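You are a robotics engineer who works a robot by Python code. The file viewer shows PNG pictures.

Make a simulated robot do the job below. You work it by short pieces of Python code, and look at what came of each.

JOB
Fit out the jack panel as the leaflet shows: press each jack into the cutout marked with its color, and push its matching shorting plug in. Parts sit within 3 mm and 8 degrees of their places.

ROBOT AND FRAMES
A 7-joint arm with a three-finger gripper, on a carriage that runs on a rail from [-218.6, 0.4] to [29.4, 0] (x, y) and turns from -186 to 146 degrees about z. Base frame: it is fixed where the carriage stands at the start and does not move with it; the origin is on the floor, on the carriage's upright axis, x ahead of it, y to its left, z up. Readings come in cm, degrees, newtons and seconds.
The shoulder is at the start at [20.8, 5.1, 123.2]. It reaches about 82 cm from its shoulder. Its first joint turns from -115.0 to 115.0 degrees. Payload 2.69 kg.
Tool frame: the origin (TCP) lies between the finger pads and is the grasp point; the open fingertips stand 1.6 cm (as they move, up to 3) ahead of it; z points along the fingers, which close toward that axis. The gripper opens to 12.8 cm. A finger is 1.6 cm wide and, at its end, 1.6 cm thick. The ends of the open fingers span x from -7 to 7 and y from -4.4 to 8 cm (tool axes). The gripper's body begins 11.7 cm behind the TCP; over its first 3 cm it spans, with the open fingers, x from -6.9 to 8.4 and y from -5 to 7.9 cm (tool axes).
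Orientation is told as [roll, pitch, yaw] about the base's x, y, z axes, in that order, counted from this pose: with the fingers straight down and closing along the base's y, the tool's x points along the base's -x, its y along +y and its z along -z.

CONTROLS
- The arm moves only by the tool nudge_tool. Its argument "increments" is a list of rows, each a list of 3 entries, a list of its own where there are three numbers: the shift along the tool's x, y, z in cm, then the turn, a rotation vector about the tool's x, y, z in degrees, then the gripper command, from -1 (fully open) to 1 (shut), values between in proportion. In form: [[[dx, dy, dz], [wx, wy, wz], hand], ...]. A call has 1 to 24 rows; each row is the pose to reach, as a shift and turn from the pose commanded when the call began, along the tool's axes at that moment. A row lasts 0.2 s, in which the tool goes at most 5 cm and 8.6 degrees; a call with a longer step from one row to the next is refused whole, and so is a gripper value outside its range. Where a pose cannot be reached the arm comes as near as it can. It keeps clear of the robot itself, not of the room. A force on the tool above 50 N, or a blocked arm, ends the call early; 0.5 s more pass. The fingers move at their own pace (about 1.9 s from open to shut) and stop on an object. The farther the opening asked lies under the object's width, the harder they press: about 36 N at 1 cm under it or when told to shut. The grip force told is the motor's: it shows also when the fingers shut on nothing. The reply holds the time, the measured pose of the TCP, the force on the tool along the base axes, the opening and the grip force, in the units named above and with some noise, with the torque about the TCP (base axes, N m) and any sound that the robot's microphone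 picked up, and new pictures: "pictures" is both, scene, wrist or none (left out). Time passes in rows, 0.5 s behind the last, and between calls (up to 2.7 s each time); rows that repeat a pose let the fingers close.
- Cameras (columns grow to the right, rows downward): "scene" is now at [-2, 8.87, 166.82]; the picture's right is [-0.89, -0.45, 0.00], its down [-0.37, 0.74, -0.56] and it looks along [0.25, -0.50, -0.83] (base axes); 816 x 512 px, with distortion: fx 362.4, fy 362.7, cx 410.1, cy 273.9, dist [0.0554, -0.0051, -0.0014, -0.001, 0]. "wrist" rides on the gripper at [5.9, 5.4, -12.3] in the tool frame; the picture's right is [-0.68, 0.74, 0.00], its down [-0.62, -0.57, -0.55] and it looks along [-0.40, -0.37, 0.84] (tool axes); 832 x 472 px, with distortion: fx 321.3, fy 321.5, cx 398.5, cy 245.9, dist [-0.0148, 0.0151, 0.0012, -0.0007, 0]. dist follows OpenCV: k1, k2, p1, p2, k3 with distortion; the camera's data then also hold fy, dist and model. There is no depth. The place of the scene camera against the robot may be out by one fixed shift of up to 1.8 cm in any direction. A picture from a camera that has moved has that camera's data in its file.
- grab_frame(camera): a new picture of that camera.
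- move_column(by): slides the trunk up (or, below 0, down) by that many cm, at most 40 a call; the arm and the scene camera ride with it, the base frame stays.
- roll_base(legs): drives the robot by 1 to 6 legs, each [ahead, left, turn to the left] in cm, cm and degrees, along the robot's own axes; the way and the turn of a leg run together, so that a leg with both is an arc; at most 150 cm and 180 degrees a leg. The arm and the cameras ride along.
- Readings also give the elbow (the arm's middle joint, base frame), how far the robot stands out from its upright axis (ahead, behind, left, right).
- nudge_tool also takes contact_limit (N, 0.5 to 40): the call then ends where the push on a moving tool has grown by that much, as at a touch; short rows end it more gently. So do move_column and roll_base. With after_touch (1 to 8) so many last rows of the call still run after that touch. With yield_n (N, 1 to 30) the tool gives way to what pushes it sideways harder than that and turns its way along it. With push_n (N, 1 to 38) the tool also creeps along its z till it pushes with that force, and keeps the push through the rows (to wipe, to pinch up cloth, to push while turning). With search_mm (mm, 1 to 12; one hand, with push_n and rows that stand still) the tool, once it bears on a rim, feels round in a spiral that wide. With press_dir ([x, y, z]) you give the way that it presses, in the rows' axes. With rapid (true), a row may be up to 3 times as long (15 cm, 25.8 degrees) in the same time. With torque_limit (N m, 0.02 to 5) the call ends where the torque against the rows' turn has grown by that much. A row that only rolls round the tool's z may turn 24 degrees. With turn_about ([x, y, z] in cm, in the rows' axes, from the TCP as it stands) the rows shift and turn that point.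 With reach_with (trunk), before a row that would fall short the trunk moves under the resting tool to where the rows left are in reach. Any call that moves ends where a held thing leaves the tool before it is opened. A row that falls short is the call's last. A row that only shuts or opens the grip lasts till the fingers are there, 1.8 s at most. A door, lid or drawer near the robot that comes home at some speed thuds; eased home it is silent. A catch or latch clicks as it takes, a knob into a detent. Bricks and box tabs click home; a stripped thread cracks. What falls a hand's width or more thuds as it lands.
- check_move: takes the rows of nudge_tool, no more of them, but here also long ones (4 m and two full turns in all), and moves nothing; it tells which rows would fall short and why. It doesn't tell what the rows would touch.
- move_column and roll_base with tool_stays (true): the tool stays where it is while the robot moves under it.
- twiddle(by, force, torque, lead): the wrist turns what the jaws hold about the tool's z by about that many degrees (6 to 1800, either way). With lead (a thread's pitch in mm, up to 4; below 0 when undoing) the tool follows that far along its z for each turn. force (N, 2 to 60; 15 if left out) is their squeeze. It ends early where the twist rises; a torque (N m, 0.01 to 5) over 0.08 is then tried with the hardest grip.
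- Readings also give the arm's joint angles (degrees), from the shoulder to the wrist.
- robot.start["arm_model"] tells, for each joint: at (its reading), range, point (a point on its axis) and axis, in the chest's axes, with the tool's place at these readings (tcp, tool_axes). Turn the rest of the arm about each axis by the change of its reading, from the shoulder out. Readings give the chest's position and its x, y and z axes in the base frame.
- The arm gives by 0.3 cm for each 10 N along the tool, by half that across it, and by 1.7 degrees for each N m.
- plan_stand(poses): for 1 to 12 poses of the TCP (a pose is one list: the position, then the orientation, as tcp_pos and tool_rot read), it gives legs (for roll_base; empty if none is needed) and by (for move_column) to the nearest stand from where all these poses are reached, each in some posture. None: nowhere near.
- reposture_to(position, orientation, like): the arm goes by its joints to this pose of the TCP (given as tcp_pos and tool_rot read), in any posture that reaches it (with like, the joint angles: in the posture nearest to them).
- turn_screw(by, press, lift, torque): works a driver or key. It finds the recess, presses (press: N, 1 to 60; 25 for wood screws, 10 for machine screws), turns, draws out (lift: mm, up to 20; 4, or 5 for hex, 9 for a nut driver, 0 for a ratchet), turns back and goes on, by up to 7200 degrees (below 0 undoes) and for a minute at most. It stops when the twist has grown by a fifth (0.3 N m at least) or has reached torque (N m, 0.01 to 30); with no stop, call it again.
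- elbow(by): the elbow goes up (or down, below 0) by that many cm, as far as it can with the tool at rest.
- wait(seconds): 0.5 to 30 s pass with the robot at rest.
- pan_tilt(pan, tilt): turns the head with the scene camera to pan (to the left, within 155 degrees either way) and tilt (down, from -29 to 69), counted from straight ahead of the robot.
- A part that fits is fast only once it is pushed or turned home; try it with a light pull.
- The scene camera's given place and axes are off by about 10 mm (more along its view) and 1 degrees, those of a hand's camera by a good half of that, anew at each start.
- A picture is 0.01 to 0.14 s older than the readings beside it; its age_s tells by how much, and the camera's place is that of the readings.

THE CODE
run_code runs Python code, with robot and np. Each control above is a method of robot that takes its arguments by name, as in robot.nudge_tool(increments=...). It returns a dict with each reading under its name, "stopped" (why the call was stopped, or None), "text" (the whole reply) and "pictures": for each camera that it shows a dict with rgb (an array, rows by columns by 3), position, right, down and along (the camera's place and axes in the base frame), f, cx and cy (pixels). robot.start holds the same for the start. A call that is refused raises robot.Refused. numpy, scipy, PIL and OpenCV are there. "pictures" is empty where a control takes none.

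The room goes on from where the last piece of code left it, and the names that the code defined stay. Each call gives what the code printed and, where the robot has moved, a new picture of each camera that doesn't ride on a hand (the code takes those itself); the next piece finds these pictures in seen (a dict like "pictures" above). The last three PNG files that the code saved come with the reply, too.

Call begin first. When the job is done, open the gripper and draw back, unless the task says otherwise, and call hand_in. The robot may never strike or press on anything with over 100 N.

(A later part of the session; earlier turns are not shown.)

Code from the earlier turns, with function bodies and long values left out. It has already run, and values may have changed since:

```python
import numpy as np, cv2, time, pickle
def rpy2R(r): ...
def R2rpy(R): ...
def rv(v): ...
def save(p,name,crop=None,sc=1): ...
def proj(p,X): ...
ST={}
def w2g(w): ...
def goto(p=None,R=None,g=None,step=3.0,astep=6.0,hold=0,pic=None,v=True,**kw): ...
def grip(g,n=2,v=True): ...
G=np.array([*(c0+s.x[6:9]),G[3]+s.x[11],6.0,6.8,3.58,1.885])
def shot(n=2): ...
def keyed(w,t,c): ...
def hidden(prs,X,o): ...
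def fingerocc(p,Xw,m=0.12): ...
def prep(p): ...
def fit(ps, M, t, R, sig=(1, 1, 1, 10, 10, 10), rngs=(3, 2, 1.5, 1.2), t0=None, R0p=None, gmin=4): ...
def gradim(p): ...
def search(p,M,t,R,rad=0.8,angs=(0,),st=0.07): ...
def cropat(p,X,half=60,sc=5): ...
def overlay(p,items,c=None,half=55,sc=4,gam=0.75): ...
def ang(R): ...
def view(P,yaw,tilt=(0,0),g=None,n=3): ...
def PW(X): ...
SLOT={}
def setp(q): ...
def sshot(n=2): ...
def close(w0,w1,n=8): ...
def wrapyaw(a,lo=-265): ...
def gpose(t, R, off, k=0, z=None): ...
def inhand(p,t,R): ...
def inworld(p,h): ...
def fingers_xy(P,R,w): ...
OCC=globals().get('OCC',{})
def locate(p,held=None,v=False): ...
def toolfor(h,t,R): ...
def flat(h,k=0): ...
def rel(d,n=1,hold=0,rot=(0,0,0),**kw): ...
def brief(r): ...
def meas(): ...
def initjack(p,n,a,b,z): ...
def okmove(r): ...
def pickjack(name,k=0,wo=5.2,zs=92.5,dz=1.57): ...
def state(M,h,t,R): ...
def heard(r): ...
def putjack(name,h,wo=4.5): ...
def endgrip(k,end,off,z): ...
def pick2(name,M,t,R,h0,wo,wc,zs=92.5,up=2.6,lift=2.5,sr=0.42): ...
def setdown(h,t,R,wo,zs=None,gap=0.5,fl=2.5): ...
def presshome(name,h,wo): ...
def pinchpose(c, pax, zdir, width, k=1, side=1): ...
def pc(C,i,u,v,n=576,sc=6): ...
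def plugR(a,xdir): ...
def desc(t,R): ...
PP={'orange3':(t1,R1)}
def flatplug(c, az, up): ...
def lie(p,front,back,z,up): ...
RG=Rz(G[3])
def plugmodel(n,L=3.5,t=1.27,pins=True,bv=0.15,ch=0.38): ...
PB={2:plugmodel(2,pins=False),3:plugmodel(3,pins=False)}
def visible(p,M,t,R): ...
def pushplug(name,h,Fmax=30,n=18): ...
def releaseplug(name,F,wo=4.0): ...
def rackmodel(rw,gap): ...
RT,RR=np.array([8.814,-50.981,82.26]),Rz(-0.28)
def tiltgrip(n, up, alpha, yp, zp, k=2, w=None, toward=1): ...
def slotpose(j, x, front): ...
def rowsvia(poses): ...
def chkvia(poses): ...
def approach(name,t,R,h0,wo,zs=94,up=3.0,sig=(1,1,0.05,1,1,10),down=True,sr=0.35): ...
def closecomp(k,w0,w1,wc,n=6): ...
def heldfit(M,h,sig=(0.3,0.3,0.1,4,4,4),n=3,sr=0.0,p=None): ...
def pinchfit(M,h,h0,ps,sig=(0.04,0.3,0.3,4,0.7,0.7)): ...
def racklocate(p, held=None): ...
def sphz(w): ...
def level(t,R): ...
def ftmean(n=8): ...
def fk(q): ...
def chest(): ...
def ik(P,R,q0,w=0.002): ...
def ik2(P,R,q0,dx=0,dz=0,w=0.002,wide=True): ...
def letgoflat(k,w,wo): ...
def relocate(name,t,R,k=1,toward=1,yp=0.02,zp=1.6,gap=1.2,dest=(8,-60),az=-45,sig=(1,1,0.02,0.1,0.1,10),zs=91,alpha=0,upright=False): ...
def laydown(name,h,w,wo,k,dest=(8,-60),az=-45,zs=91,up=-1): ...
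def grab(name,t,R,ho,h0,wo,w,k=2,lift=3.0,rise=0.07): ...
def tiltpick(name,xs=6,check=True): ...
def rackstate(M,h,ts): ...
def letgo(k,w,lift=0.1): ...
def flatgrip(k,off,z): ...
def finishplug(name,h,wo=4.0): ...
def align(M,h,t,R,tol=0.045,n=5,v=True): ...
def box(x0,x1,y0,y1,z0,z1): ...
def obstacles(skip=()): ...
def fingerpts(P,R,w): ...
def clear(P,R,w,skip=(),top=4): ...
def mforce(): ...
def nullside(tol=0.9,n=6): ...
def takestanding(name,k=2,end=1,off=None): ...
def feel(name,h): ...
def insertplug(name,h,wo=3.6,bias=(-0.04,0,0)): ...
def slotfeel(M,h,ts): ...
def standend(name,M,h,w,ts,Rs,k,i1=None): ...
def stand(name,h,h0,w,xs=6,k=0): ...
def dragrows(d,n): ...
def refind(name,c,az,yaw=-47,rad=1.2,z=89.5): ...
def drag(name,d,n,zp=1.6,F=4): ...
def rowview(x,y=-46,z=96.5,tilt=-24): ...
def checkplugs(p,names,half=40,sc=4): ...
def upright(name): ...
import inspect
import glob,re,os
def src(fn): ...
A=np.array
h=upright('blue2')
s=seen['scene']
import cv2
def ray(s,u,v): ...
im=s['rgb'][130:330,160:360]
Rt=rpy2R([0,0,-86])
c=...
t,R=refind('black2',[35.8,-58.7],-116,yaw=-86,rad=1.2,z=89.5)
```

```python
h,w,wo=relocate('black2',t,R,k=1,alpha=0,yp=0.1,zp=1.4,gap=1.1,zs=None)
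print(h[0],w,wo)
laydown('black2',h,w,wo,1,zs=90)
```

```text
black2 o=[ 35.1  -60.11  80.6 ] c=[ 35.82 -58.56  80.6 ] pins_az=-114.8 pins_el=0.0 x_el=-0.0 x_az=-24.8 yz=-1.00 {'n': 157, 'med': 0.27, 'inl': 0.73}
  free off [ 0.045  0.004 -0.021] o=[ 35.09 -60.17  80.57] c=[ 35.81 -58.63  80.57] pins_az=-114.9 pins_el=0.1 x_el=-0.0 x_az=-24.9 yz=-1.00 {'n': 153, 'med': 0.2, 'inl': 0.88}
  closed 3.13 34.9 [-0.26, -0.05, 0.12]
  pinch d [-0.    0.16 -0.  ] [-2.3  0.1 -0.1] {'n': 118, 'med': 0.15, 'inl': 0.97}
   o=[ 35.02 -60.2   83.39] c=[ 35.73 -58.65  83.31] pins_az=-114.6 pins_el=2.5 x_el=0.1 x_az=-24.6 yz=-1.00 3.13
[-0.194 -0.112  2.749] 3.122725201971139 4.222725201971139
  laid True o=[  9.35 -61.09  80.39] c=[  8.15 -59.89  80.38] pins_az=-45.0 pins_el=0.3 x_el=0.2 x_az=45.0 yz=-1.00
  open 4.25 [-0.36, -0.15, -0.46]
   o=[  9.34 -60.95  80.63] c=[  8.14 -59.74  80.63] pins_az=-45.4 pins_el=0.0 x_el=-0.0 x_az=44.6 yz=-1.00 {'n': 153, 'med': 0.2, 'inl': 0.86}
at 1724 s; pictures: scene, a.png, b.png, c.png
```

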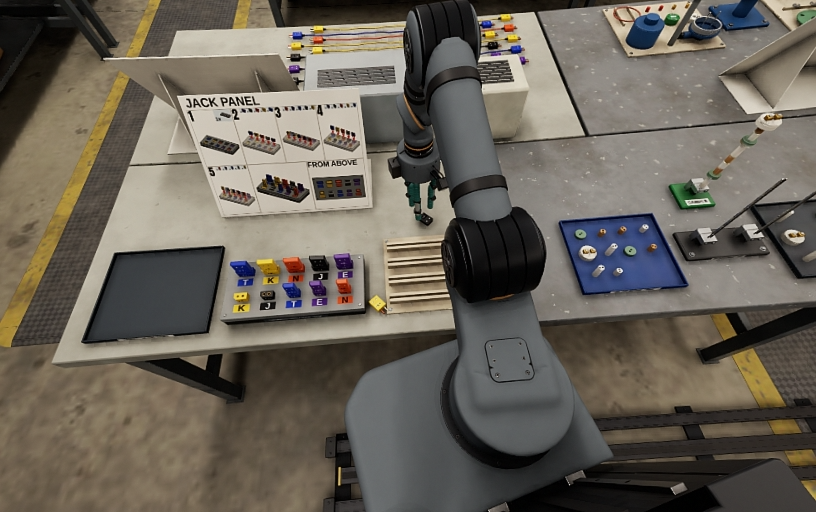

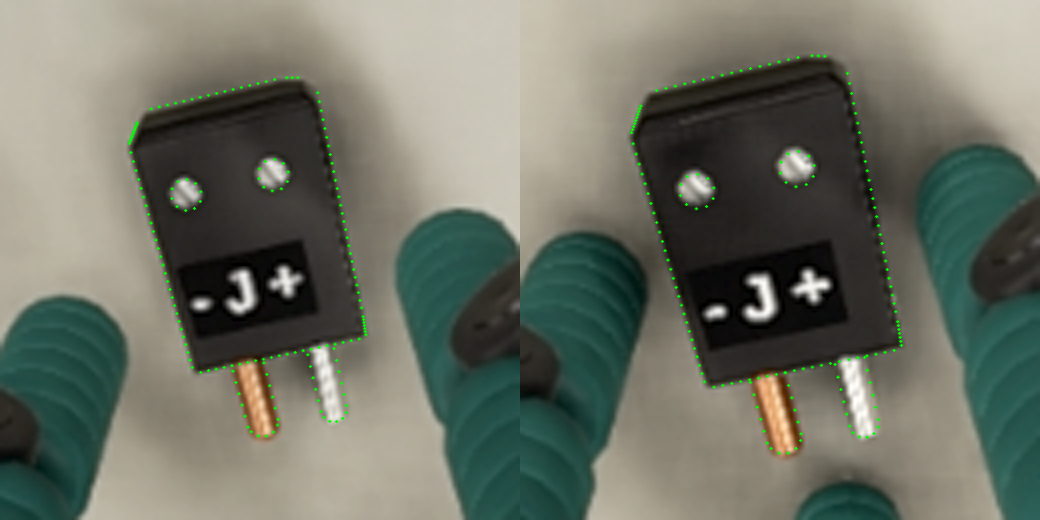

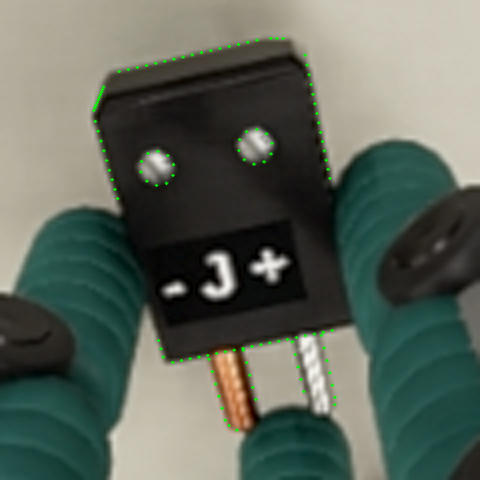

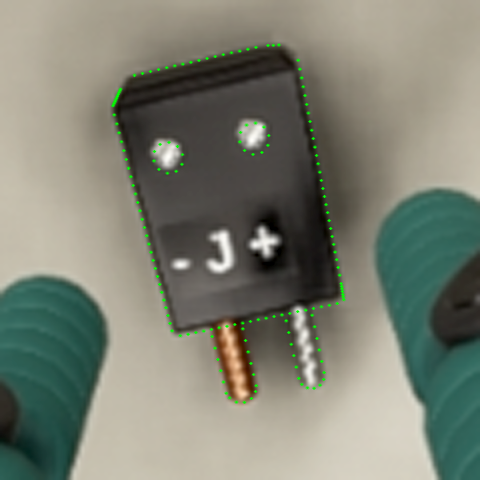

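```python
h=upright('black2'); print(h[0],R2rpy(h[1]))
```

```text
(10, 'every row is in reach')
black2 o=[  9.3  -61.11  80.62] c=[  8.11 -59.9   80.62] pins_az=-45.3 pins_el=0.0 x_el=-0.0 x_az=44.7 yz=-1.00 {'n': 122, 'med': 0.24, 'inl': 0.79}
  free off [-0.03  -0.027 -0.134] o=[  9.32 -61.1   80.59] c=[  8.12 -59.9   80.59] pins_az=-44.9 pins_el=0.0 x_el=0.0 x_az=45.1 yz=-1.00 {'n': 149, 'med': 0.3, 'inl': 0.81}
[-17.6, 76.3, 84.3, 95.8, 73.7, 64.5, -107.8]
  closed 2.94 33.1 [0.07, -0.02, -0.23]
  pinch d [-0.09  0.06 -0.  ] [-1.5  0.  -0.3] {'n': 108, 'med': 0.28, 'inl': 0.74}
   o=[  9.29 -61.05  83.35] c=[  8.09 -59.85  83.31] pins_az=-45.0 pins_el=1.6 x_el=0.4 x_az=45.0 yz=-1.00 2.94
  pinch d [-0.01  0.21 -0.1 ] [-1.5 -0.3  0.1] {'n': 110, 'med': 0.21, 'inl': 0.87}
  slot [0.064 0.026 1.923] True
  stands o=[  6.14 -50.81  82.24] c=[  6.16 -50.85  83.94] pins_az=117.9 pins_el=-88.6 x_el=-0.7 x_az=0.5 yz=0.02 {'n': 148, 'med': 0.3, 'inl': 0.78}
black2 [  6.222 -50.969  82.266] -2.5 {'n': 100, 'med': 0.27, 'inl': 0.8}
  off [-0.027 -0.072  0.042]
  side [[0.1, 0.4, 0.2]]
  closed 1.72 33.3 [-0.01, 0.01, 0.02]
  side [[0.1, 0.1, 0.1]]
  lift False [-0.4, 0.4, 0.7]
  inhand [0.275 0.184 4.4  ] [ 0.093  0.018 29.942] {'n': 44, 'med': 0.1, 'inl': 0.89} free dz -0.31 1.72
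[0.275 0.184 4.4  ] [ 0.     0.    29.942]
at 1795 s; pictures: scene, c.png, a.png
```

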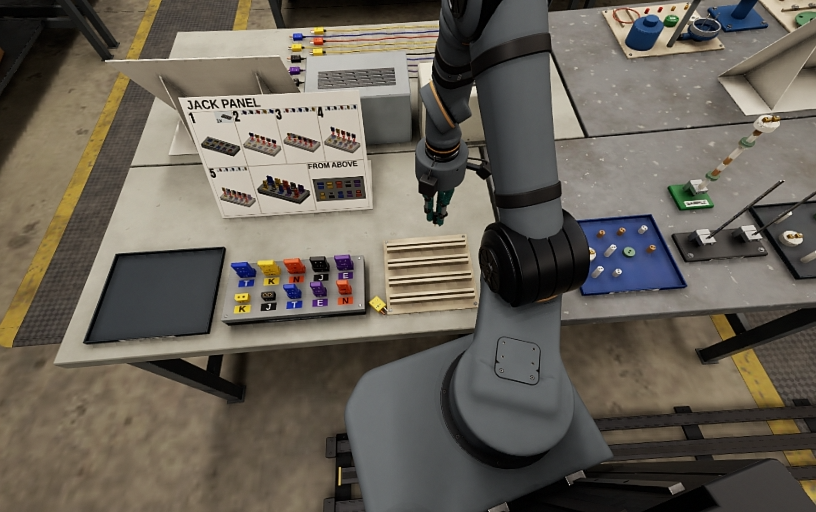

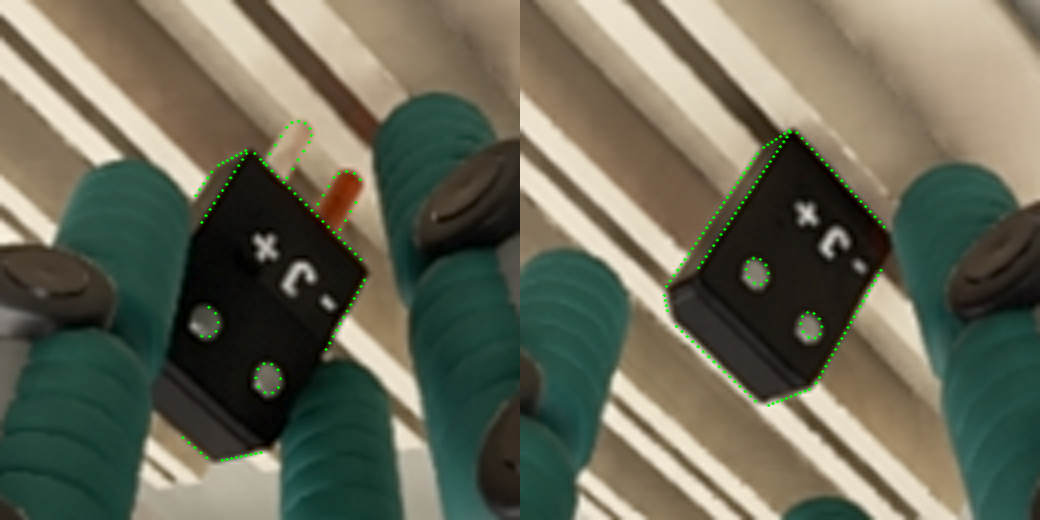

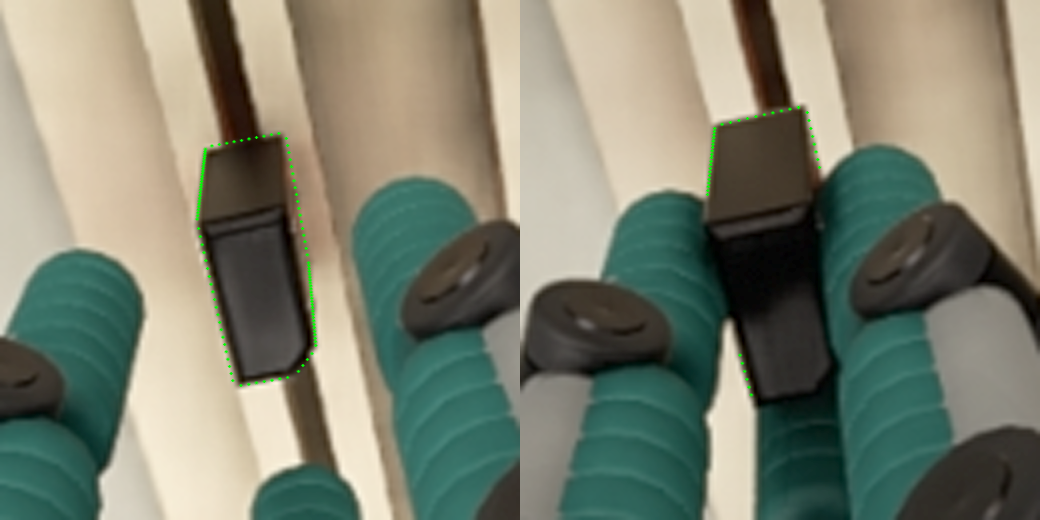

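```python
for f in ('a.png','c.png'):
    if os.path.exists(f): os.remove(f)
print(SLOT['black2'])
insertplug('black2',h,wo=3.0,bias=(0.03,0,0))
```

```text
[ 47.865 -37.977  84.   ]
   [('j_yellow2', 1.39), ('j_black2', 1.39)]
  refit [-0.015 -0.008 -0.   ] 29.8 {'n': 43, 'med': 0.1, 'inl': 0.86}
  aligned [-0.009 -0.005  0.091  0.209  0.24  -0.099] 94
  feel [0.   0.01 1.32][ 0. -0. -0.] [ 0.08 -0.    1.21][ 1. -0.  3.] [ 0.1  -0.01  0.98][1. 0. 4.] [ 0.1  -0.01  0.85][ 1. -0.  4.]
  push 0.55/3N 0.46/8N 0.28/10N -0.09/8N*snap -0.13/11N -0.13/13N -0.13/20N [-0.5   0.66 20.32]
  plug [-0.034  0.045 -0.071] -0.7 {'n': 104, 'med': 0.2, 'inl': 0.82} ['heard: snap']
at 1820 s; pictures: scene, b.png
```

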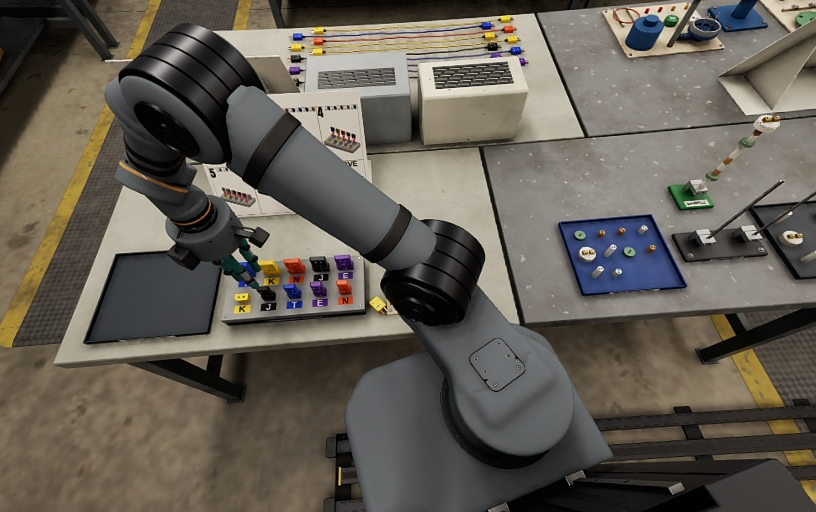

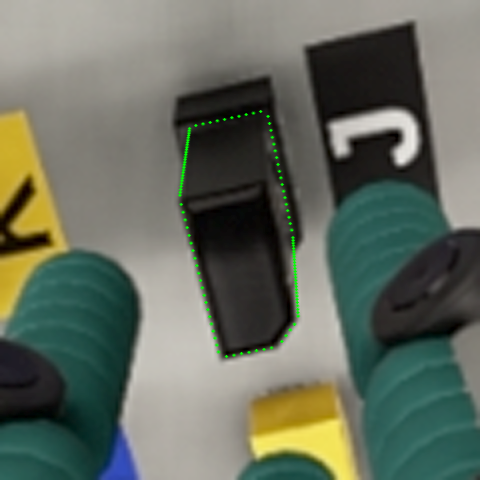

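```python
print(desc(*PP['yellow2']))
for yaw in (-90,-60,-47,-30,0,30):
    print(yaw,clear(A([22.2,-35.3,89.5]),rpy2R([0,0,yaw]),6,('yellow2',))[:2], clear(A([22.4,-35.3,84.05]),rpy2R([0,0,yaw]),0.5,('yellow2',))[:3])
okmove(goto(A([22.2,-35.3,97]),rpy2R([0,0,-30]),v=False))
t,R=refind('yellow2',[22.4,-35.35],130,yaw=-60,rad=1.0,z=90)
```

```text
o=[ 21.32 -34.05  80.67] c=[ 22.42 -35.35  80.63] pins_az=130.3 pins_el=1.5 x_el=3.1 x_az=-139.6 yz=-1.00
-90 [('p_orange2', 1.56), ('j_orange2', 1.68)] [('panel', 0.63), ('plate', 1.07), ('table', 1.41)]
-60 [('panel', 2.58), ('p_orange2', 2.85)] [('panel', 0.81), ('plate', 0.82), ('bolt', 1.05)]
-47 [('panel', 2.58), ('j_orange2', 3.49)] [('plate', 0.82), ('bolt', 0.95), ('panel', 0.97)]
-30 [('panel', 2.58), ('p_orange2', 3.3)] [('plate', 0.82), ('bolt', 0.96), ('rail', 1.16)]
0 [('p_orange2', 1.92), ('j_orange2', 2.13)] [('panel', 0.8), ('plate', 0.82), ('bolt', 1.21)]
30 [('p_orange2', 1.56), ('j_orange2', 1.68)] [('panel', 0.63), ('plate', 1.07), ('table', 1.41)]
o=[ 21.4  -34.04  80.62] c=[ 22.49 -35.34  80.62] pins_az=129.8 pins_el=-0.0 x_el=0.0 x_az=-140.2 yz=-1.00 {'n': 217, 'med': 0.25, 'inl': 0.81}
at 1824 s; pictures: scene, a.png
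```

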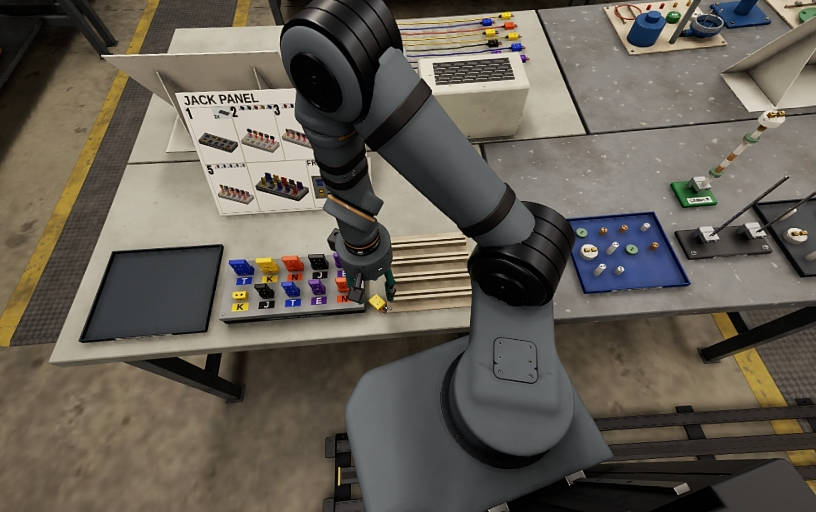

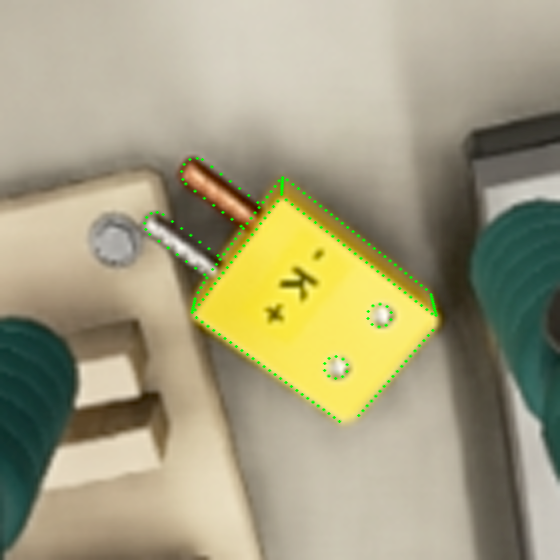

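```python
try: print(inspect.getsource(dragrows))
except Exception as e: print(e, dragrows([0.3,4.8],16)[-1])
print(G, RT)
for c in ([22.5,-35.34],[22.7,-32.5],[22.8,-32],[22.8,-31.5],[22.8,-31.0],[23,-30.5]):
    t_,R_=flatplug([*c,80.62],130,-1)
    ho,_=tiltgrip(2,-1,0,0.48,1.35,0,w=4.1); P,Rt=toolfor(ho,t_,R_); print(c,P,clear(P,Rt,4.1,('yellow2',)))
print(chkvia([(np.r_[P[:2],92],rpy2R([0,0,-10])),(np.r_[P[:2],92],Rt),(P,Rt),(np.r_[P[:2],92],Rt),(A([12.,-45,92]),rpy2R([0,0,-45])),(A([8.,-60,91]),rpy2R([0,0,-135])),(A([8.,-60,83]),rpy2R([0,0,-135]))]))
```

```text
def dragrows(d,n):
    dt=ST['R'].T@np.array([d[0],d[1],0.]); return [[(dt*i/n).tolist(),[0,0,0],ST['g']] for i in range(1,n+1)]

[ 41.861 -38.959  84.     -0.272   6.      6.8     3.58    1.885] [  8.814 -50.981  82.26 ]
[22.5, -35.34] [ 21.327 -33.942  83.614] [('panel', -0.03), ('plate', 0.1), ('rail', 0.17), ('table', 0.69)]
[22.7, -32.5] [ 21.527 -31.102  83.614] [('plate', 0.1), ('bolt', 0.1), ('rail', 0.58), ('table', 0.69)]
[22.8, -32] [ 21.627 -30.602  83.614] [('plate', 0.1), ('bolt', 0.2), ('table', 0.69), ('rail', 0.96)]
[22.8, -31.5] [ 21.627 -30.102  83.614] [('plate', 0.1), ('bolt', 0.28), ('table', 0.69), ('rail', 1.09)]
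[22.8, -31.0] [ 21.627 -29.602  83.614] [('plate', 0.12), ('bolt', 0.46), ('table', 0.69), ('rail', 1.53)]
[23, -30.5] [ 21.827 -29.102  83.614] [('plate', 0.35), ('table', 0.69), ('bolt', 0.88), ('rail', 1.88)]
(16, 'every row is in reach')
at 1824 s; pictures: scene
```

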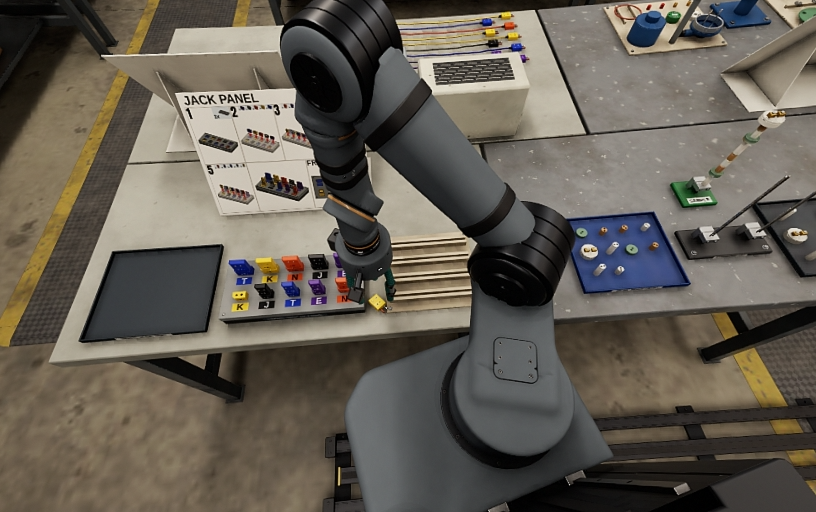

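```python
okmove(goto(None,rpy2R([0,0,-47]),v=False))
drag('yellow2',[0.4,4.6],20,zp=1.6)
t,R=refind('yellow2',[22.8,-31.4],130,yaw=-30,rad=1.3,z=89.5)
```

```text
[('plate', 0.78), ('panel', 0.94), ('bolt', 0.97), ('rail', 1.18)]
t=1834.7 p=[22.88, -30.5, 83.97] rot=[-0.2, -0.2, -47.1] F=[-0.1, -1.7, 4.0] T=[-0.06, 0.01, -0.03] w=0.29 gf=1.4 | stops so far: 2, the hardest at 58 N
o=[ 22.06 -29.68  80.62] c=[ 23.06 -31.05  80.62] pins_az=126.3 pins_el=-0.0 x_el=0.1 x_az=-143.7 yz=-1.00 {'n': 178, 'med': 0.25, 'inl': 0.88}
at 1837 s; pictures: scene, a.png
```

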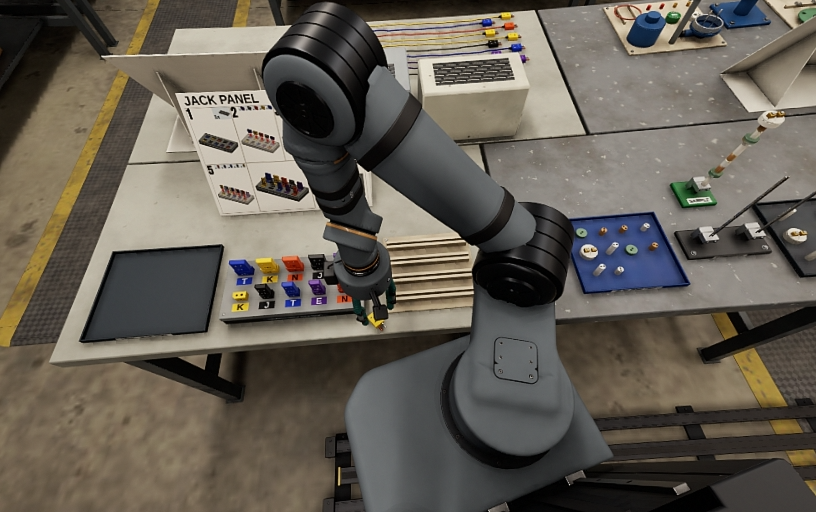

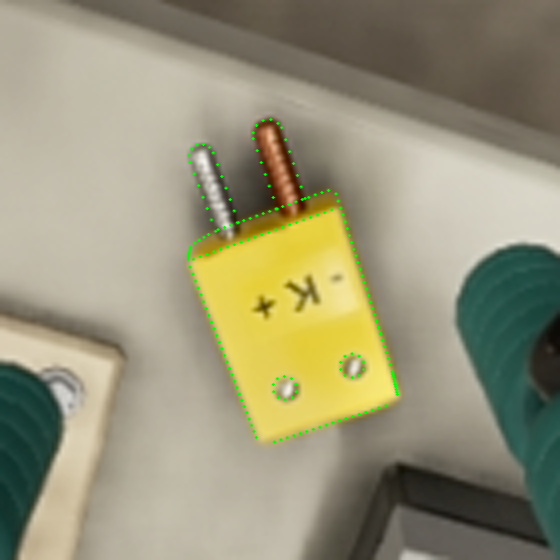

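```python
for yp in (0.2,0.3,0.45):
    ho,_=tiltgrip(2,-1,0,yp,1.4,0,w=4.15); P,Rt=toolfor(ho,t,R); print(yp,clear(P,Rt,4.15,('yellow2',)))
ho,_=tiltgrip(2,-1,0,0.35,1.4,0,w=4.15); P,Rt=toolfor(ho,t,R); c=clear(P,Rt,4.15,('yellow2',)); assert c[0][1]>0.1
h,w,wo=relocate('yellow2',t,R,k=0,alpha=0,yp=0.35,zp=1.4,gap=1.03,zs=89.5)
print(h[0],w,wo,ST['r']['joint angles'])
```

```text
0.2 [('plate', 0.07), ('table', 0.4), ('bolt', 0.65), ('rail', 1.38)]
0.3 [('plate', 0.17), ('table', 0.5), ('bolt', 0.65), ('rail', 1.4)]
0.45 [('plate', 0.21), ('table', 0.65), ('bolt', 0.65), ('rail', 1.53)]
yellow2 o=[ 22.   -29.61  80.61] c=[ 23.01 -30.98  80.62] pins_az=126.3 pins_el=-0.0 x_el=0.1 x_az=-143.7 yz=-1.00 {'n': 160, 'med': 0.15, 'inl': 0.86}
  touched off [ 0.053 -0.042 -0.089] o=[ 21.93 -29.64  80.62] c=[ 22.94 -31.01  80.62] pins_az=126.2 pins_el=-0.1 x_el=0.1 x_az=-143.8 yz=-1.00 {'n': 149, 'med': 0.22, 'inl': 0.81}
  closed 2.96 32.8 [0.04, 0.01, -0.08]
  pinch d [-0.03  0.11  0.2 ] [ 1.8  0.1 -0.2] {'n': 117, 'med': 0.16, 'inl': 0.83}
   o=[ 21.96 -29.75  83.67] c=[ 22.96 -31.12  83.73] pins_az=126.1 pins_el=-2.1 x_el=0.4 x_az=-144.0 yz=-1.00 2.96
[-0.028  0.019  2.943] 3.122725201971139 4.152725201971139 [29.0, -82.3, 51.5, 141.4, 5.7, -15.1, -56.1]
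at 1858 s; pictures: scene, a.png, b.png
```

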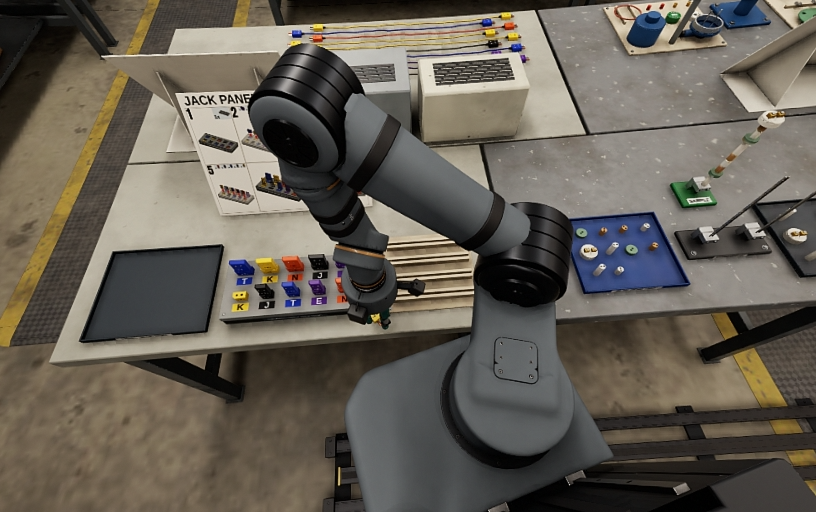

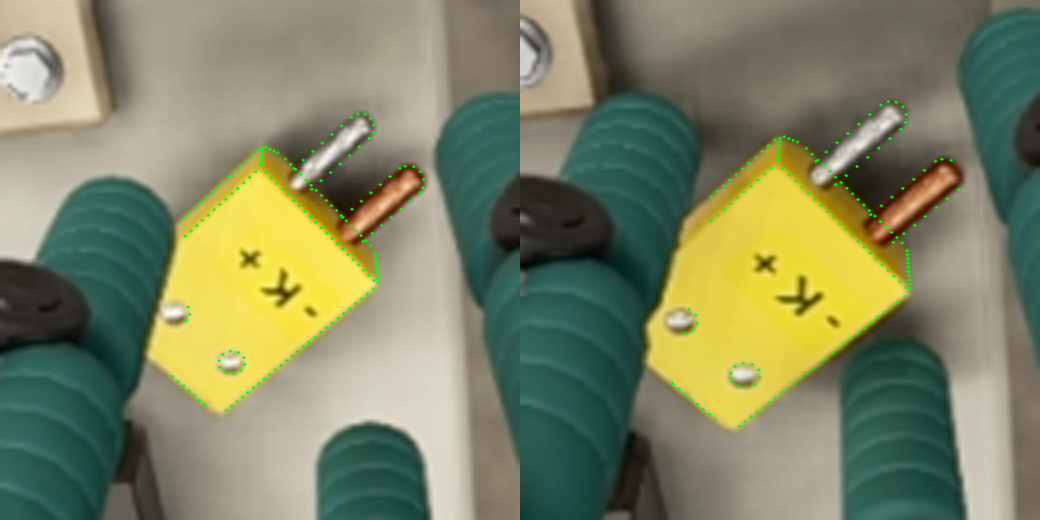

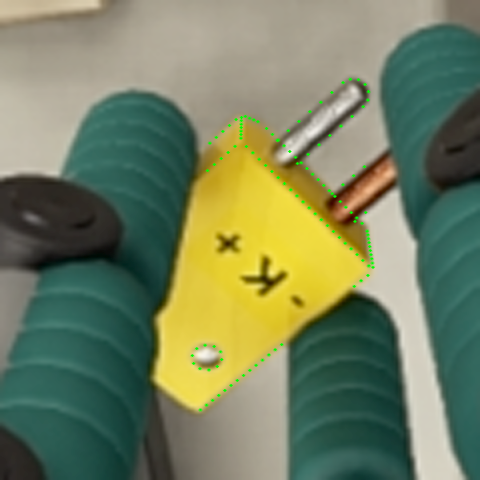

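```python
os.remove('a.png'); os.remove('b.png')
c=chkvia([(np.r_[ST['p'][:2],92],ST['R']),(A([13.,-42,92]),rpy2R([0,0,-45])),(A([8.,-60,91]),rpy2R([0,0,-135])),(A([8.,-60,83]),rpy2R([0,0,-135]))]); print(c); assert 'every row' in c[1]
okmove(goto(np.r_[ST['p'][:2],92],v=False)); okmove(goto(A([13.,-42,92]),rpy2R([0,0,-45]),v=False)); print(ST['r']['joint angles'],ST['r']['grip_width'])
laydown('yellow2',h,w,wo,0,zs=91); print(ST['r']['joint angles'])
```

```text
(10, 'every row is in reach')
[25.6, -39.5, 38.1, 142.9, 23.6, -0.9, -39.4] 2.96
  laid True o=[  9.22 -61.17  80.75] c=[  8.02 -59.97  80.75] pins_az=-44.9 pins_el=-0.0 x_el=-0.0 x_az=45.1 yz=-1.00
  open 4.18 [0.26, -0.29, 0.31]
   o=[  9.19 -61.2   80.63] c=[  7.97 -60.01  80.63] pins_az=-44.2 pins_el=-0.0 x_el=0.0 x_az=45.8 yz=-1.00 {'n': 154, 'med': 0.21, 'inl': 0.84}
[0.4, 14.0, 59.6, 95.5, -4.2, 27.2, 35.8]
at 1876 s; pictures: scene, c.png
```

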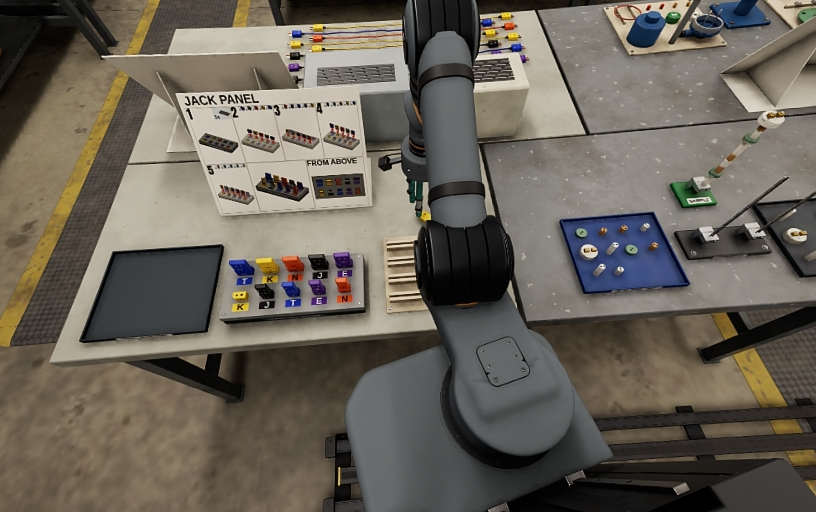

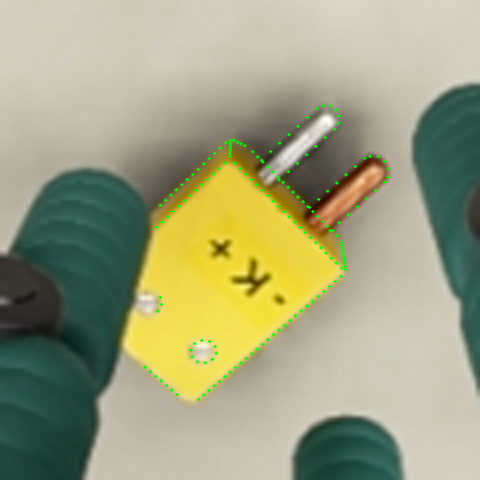

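```python
h=upright('yellow2'); print(h[0],R2rpy(h[1]))
seat=SLOT['yellow2']+[0,0,1.55]; P,Rt=toolfor(h,seat,RG); print(chkvia([(np.r_[P[:2],96],Rt),(P-[0,0,0.8],Rt)]))
```

```text
(10, 'every row is in reach')
yellow2 o=[  9.21 -61.24  80.63] c=[  7.99 -60.05  80.63] pins_az=-44.5 pins_el=-0.0 x_el=0.0 x_az=45.5 yz=-1.00 {'n': 108, 'med': 0.23, 'inl': 0.86}
  free off [-0.024  0.146 -0.101] o=[  9.22 -61.32  80.61] c=[  8.   -60.13  80.61] pins_az=-44.2 pins_el=0.0 x_el=0.0 x_az=45.8 yz=-1.00 {'n': 155, 'med': 0.22, 'inl': 0.91}
[-15.4, 73.3, 82.9, 97.4, 74.4, 64.0, -108.0]
  closed 2.95 32.6 [0.02, -0.13, 2.61]
  pinch d [-0.07  0.01 -0.  ] [-1.7 -0.3 -0.2] {'n': 111, 'med': 0.18, 'inl': 0.87}
   o=[  9.16 -61.43  83.5 ] c=[  7.94 -60.25  83.46] pins_az=-44.2 pins_el=1.3 x_el=0.0 x_az=45.8 yz=-1.00 2.95
  pinch d [ 0.03  0.15 -0.08] [-2.  -0.2  0. ] {'n': 112, 'med': 0.24, 'inl': 0.85}
  slot [0.174 0.074 1.836] True
  stands o=[  6.11 -50.96  82.26] c=[  6.12 -50.95  83.96] pins_az=-135.3 pins_el=-89.5 x_el=-0.3 x_az=-0.3 yz=-0.01 {'n': 138, 'med': 0.42, 'inl': 0.7}
yellow2 [  6.136 -51.019  82.267] -1.9 {'n': 108, 'med': 0.21, 'inl': 0.93}
  off [0.135 0.095 0.013]
  side [[0.1, 0.0, -0.2]]
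  closed 1.69 32.2 [0.0, -0.02, -0.03]
  side [[-0.2, 0.3, -0.2]]
  lift False [-0.4, 0.4, -0.7]
  inhand [0.378 0.248 4.323] [ 0.065  0.025 31.354] {'n': 50, 'med': 0.26, 'inl': 0.8} free dz -0.11 1.69
[0.378 0.248 4.323] [ 0.     0.    31.354]
(6, 'every row is in reach')
at 1943 s; pictures: scene, c.png, a.png
```

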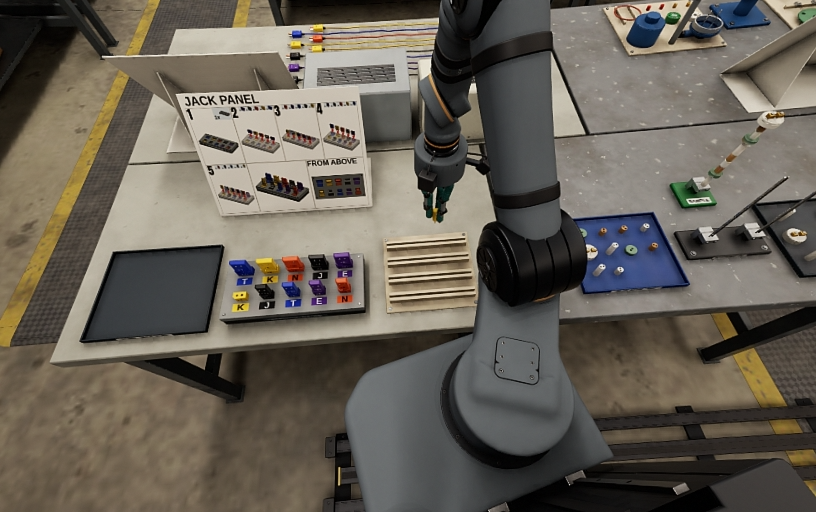

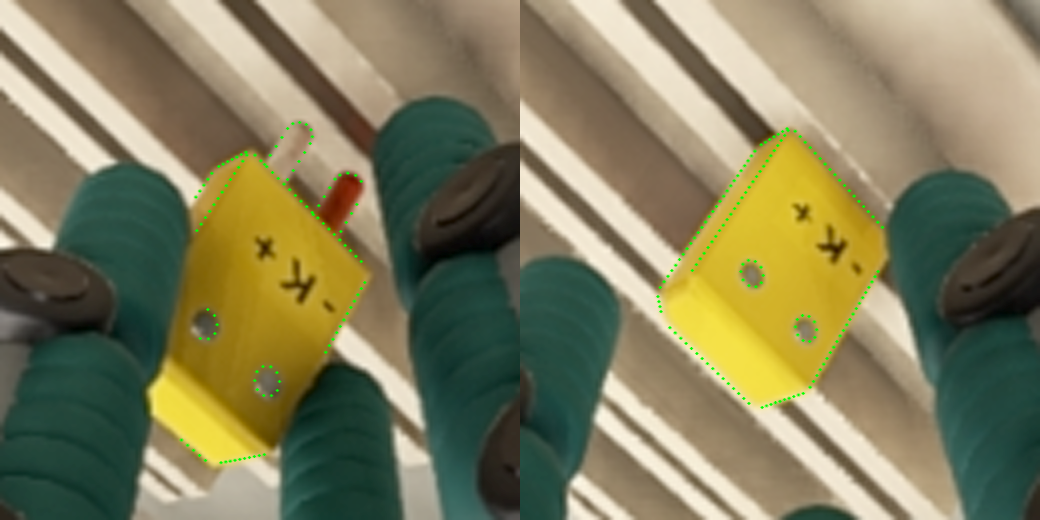

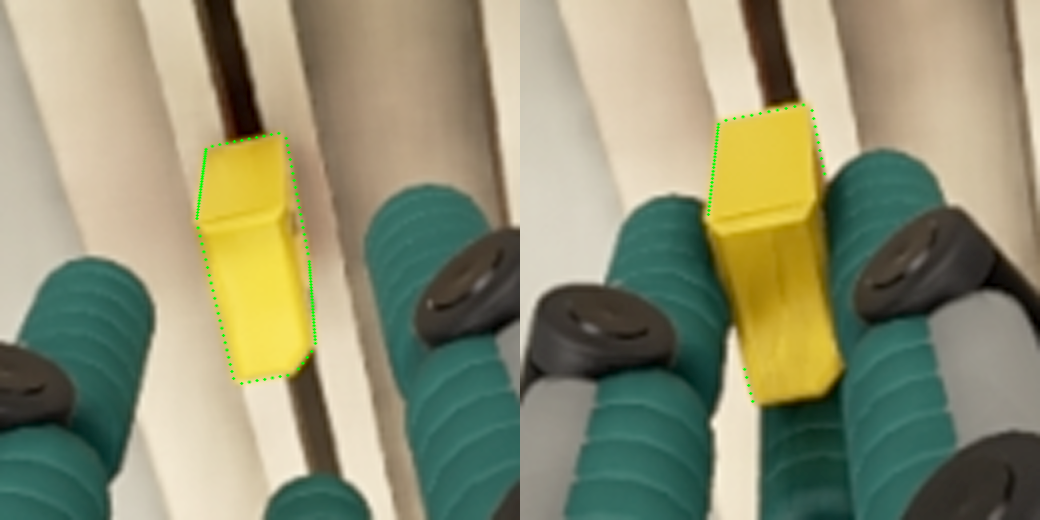

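```python
for f in ('a.png','c.png'):
    if os.path.exists(f): os.remove(f)
print(SLOT['yellow2'])
insertplug('yellow2',h,wo=3.0,bias=(0.04,0,0))
```

```text
[ 53.865 -38.006  84.   ]
   [('j_yellow2', 1.31), ('panel', 2.88)]
  refit [0.144 0.145 0.002] 29.5 {'n': 44, 'med': 0.17, 'inl': 0.95}
  aligned [-0.039 -0.02   0.099 -0.001  0.415 -0.001] 94
  feel [ 0.12 -0.    1.35][2. 0. 4.] [ 0.13 -0.    1.26][1. 0. 4.] [ 0.12 -0.02  1.04][1. 1. 3.] [ 0.12 -0.01  0.96][1. 0. 5.] [ 0.12 -0.01  0.87][ 1. -0.  6.]
  push 0.53/9N 0.36/10N*snap 0.35/16N 0.35/20N 0.34/24N 0.33/28N [-1.38  0.58 28.16]
Traceback (most recent call last):
  File "code129", line 4, in <module>
    insertplug('yellow2',h,wo=3.0,bias=(0.04,0,0))
    ~~~~~~~~~~^^^^^^^^^^^^^^^^^^^^^^^^^^^^^^^^^^^^
AssertionError
at 1966 s; pictures: scene
```

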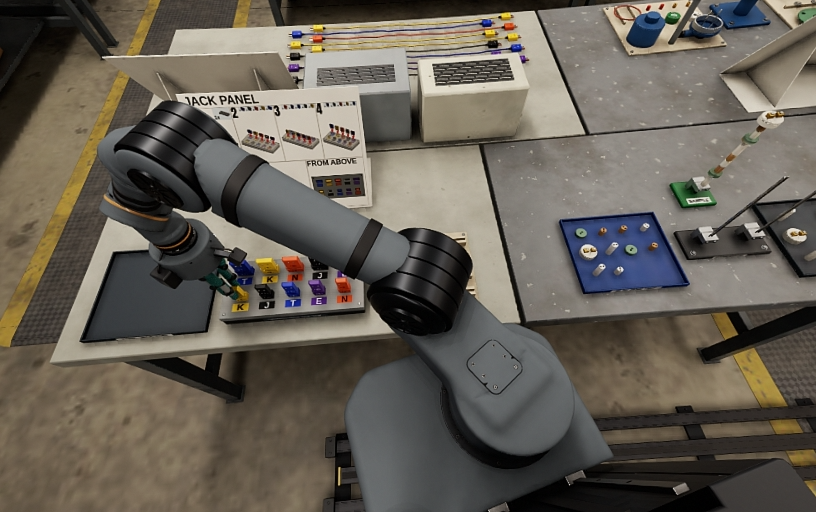

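```python
name='yellow2'; seat=SLOT[name]+[0,0,1.55]
print(ST['r']['ft_force'])
grip(w2g(3),2,v=False); okmove(rel([0,0,4],4,1)); p=setp(locate(shot(2)))
t,R,inf=fit([p],PB[2],seat-[0,0,0.05],RG,sig=(1,1,1,1,1,10)); print('  plug',t-seat,round(ang(R),1),inf); save(overlay(p,[(PB[2],t,R)],c=seat+[0,0,2],half=60,sc=4),'b.png')
OCC['p_'+name]=(PB[2],seat,RG); okmove(goto(np.r_[ST['p'][:2],97],v=False))
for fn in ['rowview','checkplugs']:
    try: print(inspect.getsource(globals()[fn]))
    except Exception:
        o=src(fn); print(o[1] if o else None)
```

```text
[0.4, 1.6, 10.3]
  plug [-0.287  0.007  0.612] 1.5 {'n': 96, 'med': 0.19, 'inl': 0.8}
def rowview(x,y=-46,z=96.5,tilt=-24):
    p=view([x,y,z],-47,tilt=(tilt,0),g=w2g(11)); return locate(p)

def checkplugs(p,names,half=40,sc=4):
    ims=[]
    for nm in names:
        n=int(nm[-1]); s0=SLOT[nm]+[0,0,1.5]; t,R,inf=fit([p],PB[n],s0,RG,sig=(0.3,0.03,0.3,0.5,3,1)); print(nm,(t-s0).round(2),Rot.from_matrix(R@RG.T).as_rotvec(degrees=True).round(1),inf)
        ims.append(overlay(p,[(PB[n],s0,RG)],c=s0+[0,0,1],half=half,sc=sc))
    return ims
at 1969 s; pictures: scene, b.png
```

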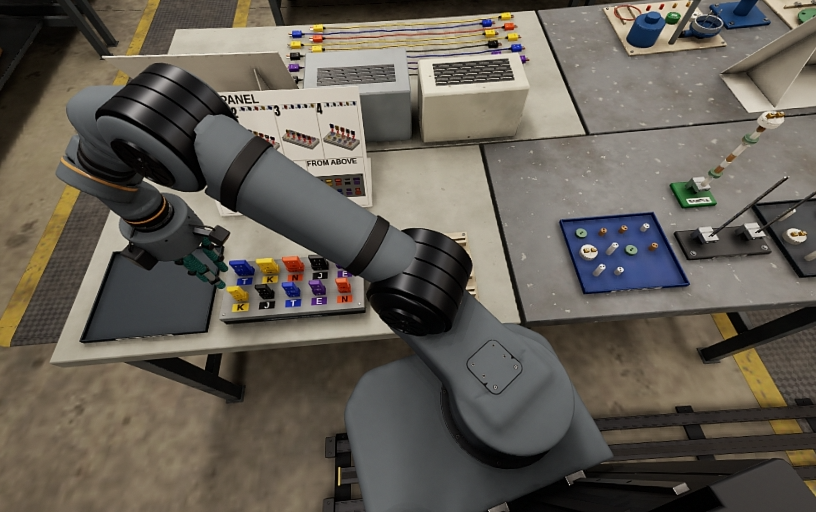

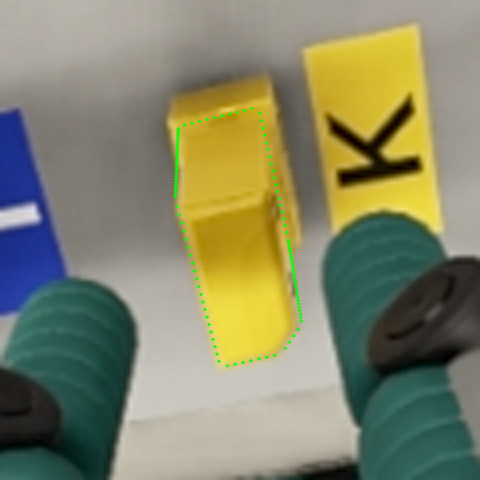

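```python
os.remove('b.png')
def rowpose(x,y,z=96.5,tilt=-24): return A([x,y,z],float), rv([tilt,0,0])@rpy2R([0,0,-47])
for x in (51,39,33):
    P,Rt=rowpose(x,-39); print(x,clear(P,Rt,11)[:2])
c=chkvia([(A([51.,-38,98]),rpy2R([0,0,-47])),rowpose(51,-39),rowpose(33,-39)]); print(c); assert 'every row' in c[1]
okmove(goto(A([51.,-38,98]),rpy2R([0,0,-47]),v=False))
p=rowview(51,y=-39); ims=checkplugs(p,['yellow2','black2','blue2'],half=50,sc=4)
save(np.hstack(ims),'a.png'); save(p['rgb'],'b.png')
save(np.hstack([cropat(p,SLOT[n]+[0,0,2.5],50,4) for n in ['yellow2','black2','blue2']]),'c.png')
```

```text
51 [('p_yellow2', 3.77), ('p_black2', 4.52)]
39 [('p_blue2', 3.74), ('p_black2', 4.43)]
33 [('p_purple2', 3.74), ('p_blue2', 4.43)]
(7, 'every row is in reach')
yellow2 [-0.01 -0.02  0.12] [-0.   1.3  0.2] {'n': 156, 'med': 0.22, 'inl': 0.87}
black2 [-0.02 -0.02  0.03] [ 0.1  0.4 -0.5] {'n': 129, 'med': 0.22, 'inl': 0.83}
blue2 [ 0.01 -0.02  0.09] [-0.3  1.2  0.3] {'n': 177, 'med': 0.32, 'inl': 0.77}
Traceback (most recent call last):
  File "code131", line 9, in <module>
    save(np.hstack([cropat(p,SLOT[n]+[0,0,2.5],50,4) for n in ['yellow2','black2','blue2']]),'c.png')
         ~~~~~~~~~^^^^^^^^^^^^^^^^^^^^^^^^^^^^^^^^^^^^^^^^^^^^^^^^^^^^^^^^^^^^^^^^^^^^^^^^^^
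ValueError: setting an array element with a sequence. The requested array has an inhomogeneous shape after 1 dimensions. The detected shape was (2,) + inhomogeneous part.
at 1975 s; pictures: scene, a.png, b.png
```

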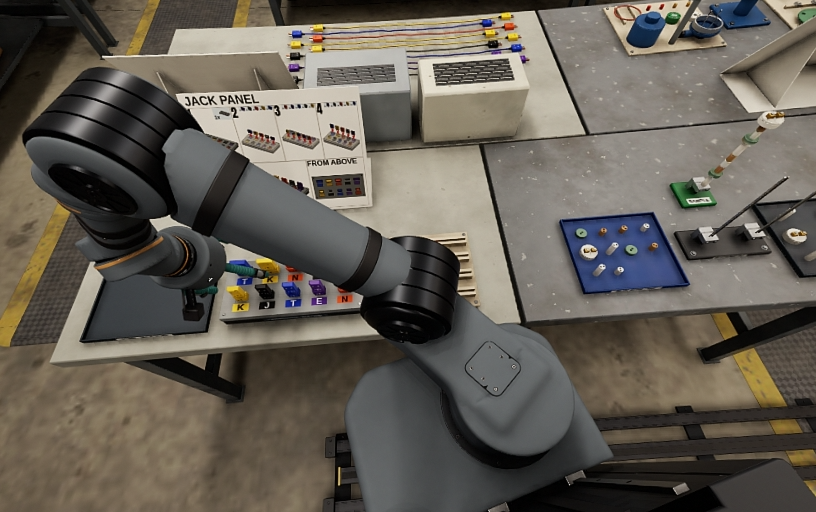

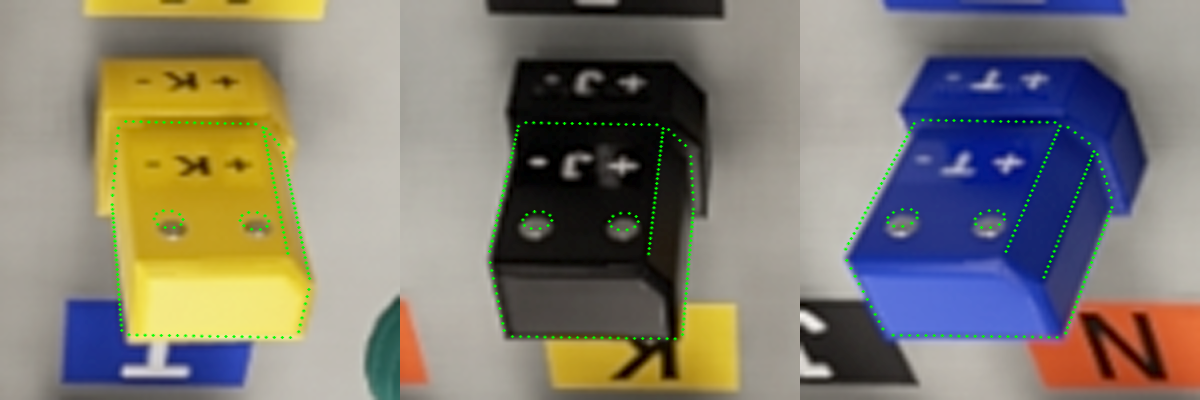

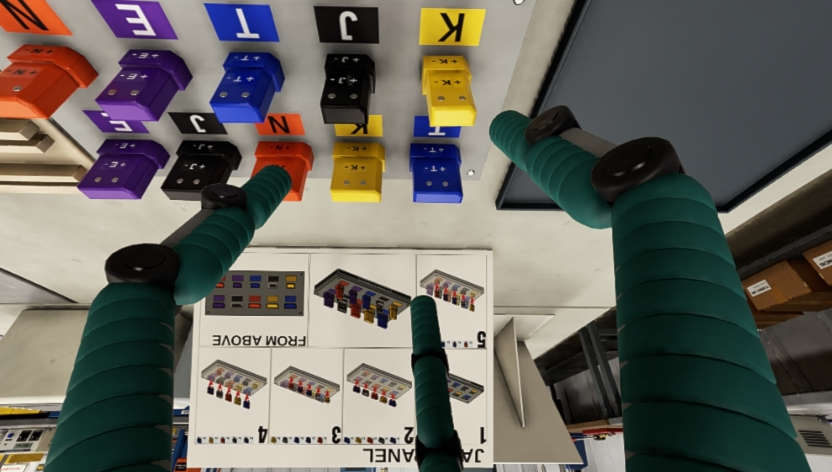

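```python
os.remove('a.png'); os.remove('b.png')
p0=p
poses=[rowpose(51,-27,90,-26),rowpose(42,-27,90,-26),rowpose(34,-27,90.5,-26)]
for P,Rt in poses: print(clear(P,Rt,11)[:2])
c=chkvia([rowpose(51,-28,96.5,-26)]+poses); print(c)
```

```text
[('p_yellow2', 3.91), ('p_black2', 4.83)]
[('p_blue2', 3.88), ('p_black2', 3.88)]
[('p_purple2', 4.2), ('p_blue2', 4.9)]
(4, 'every row is in reach')
at 1975 s; pictures: scene
```

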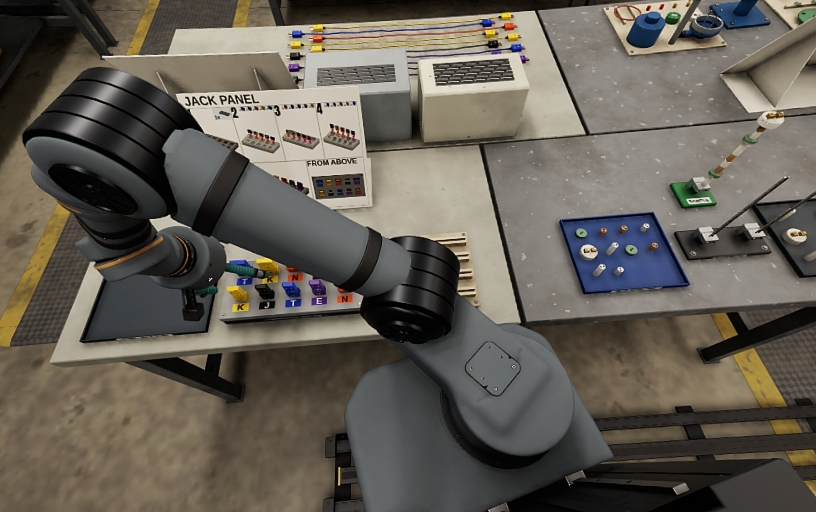

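```python
okmove(goto(*rowpose(51,-28,96.5,-26),v=False))
VV=[]
for (x,y,z) in [(51.5,-27,90),(42,-27,90)]:
    q=rowview(x,y,z,-26); VV.append(q); print(q['loc'])
def crop2(q,X,half=45,sc=4):
    u=proj(q,np.array([X]))[0]; im=cv2.getRectSubPix(np.ascontiguousarray(q['rgb']).astype(np.uint8),(2*half,2*half),(float(u[0]),float(u[1])))
    return cv2.resize(im,None,fx=sc,fy=sc,interpolation=cv2.INTER_CUBIC)[::-1,::-1]
save(np.vstack([np.hstack([crop2(q,SLOT[n]+[0,0,2.5]) for n in ['yellow2','black2','blue2']]) for q in VV]),'a.png')
save(VV[0]['rgb'][::-1,::-1],'b.png'); save(VV[1]['rgb'][::-1,::-1],'c.png')
```

```text
{'n': 109, 'med': 0.12, 'd': [0.01, 0.04, 0.02, -0.02, 0.06, 0.01]}
{'n': 128, 'med': 0.09, 'd': [0.02, -0.02, -0.03, -0.03, -0.04, -0.01]}
at 1979 s; pictures: scene, a.png, b.png, c.png
```

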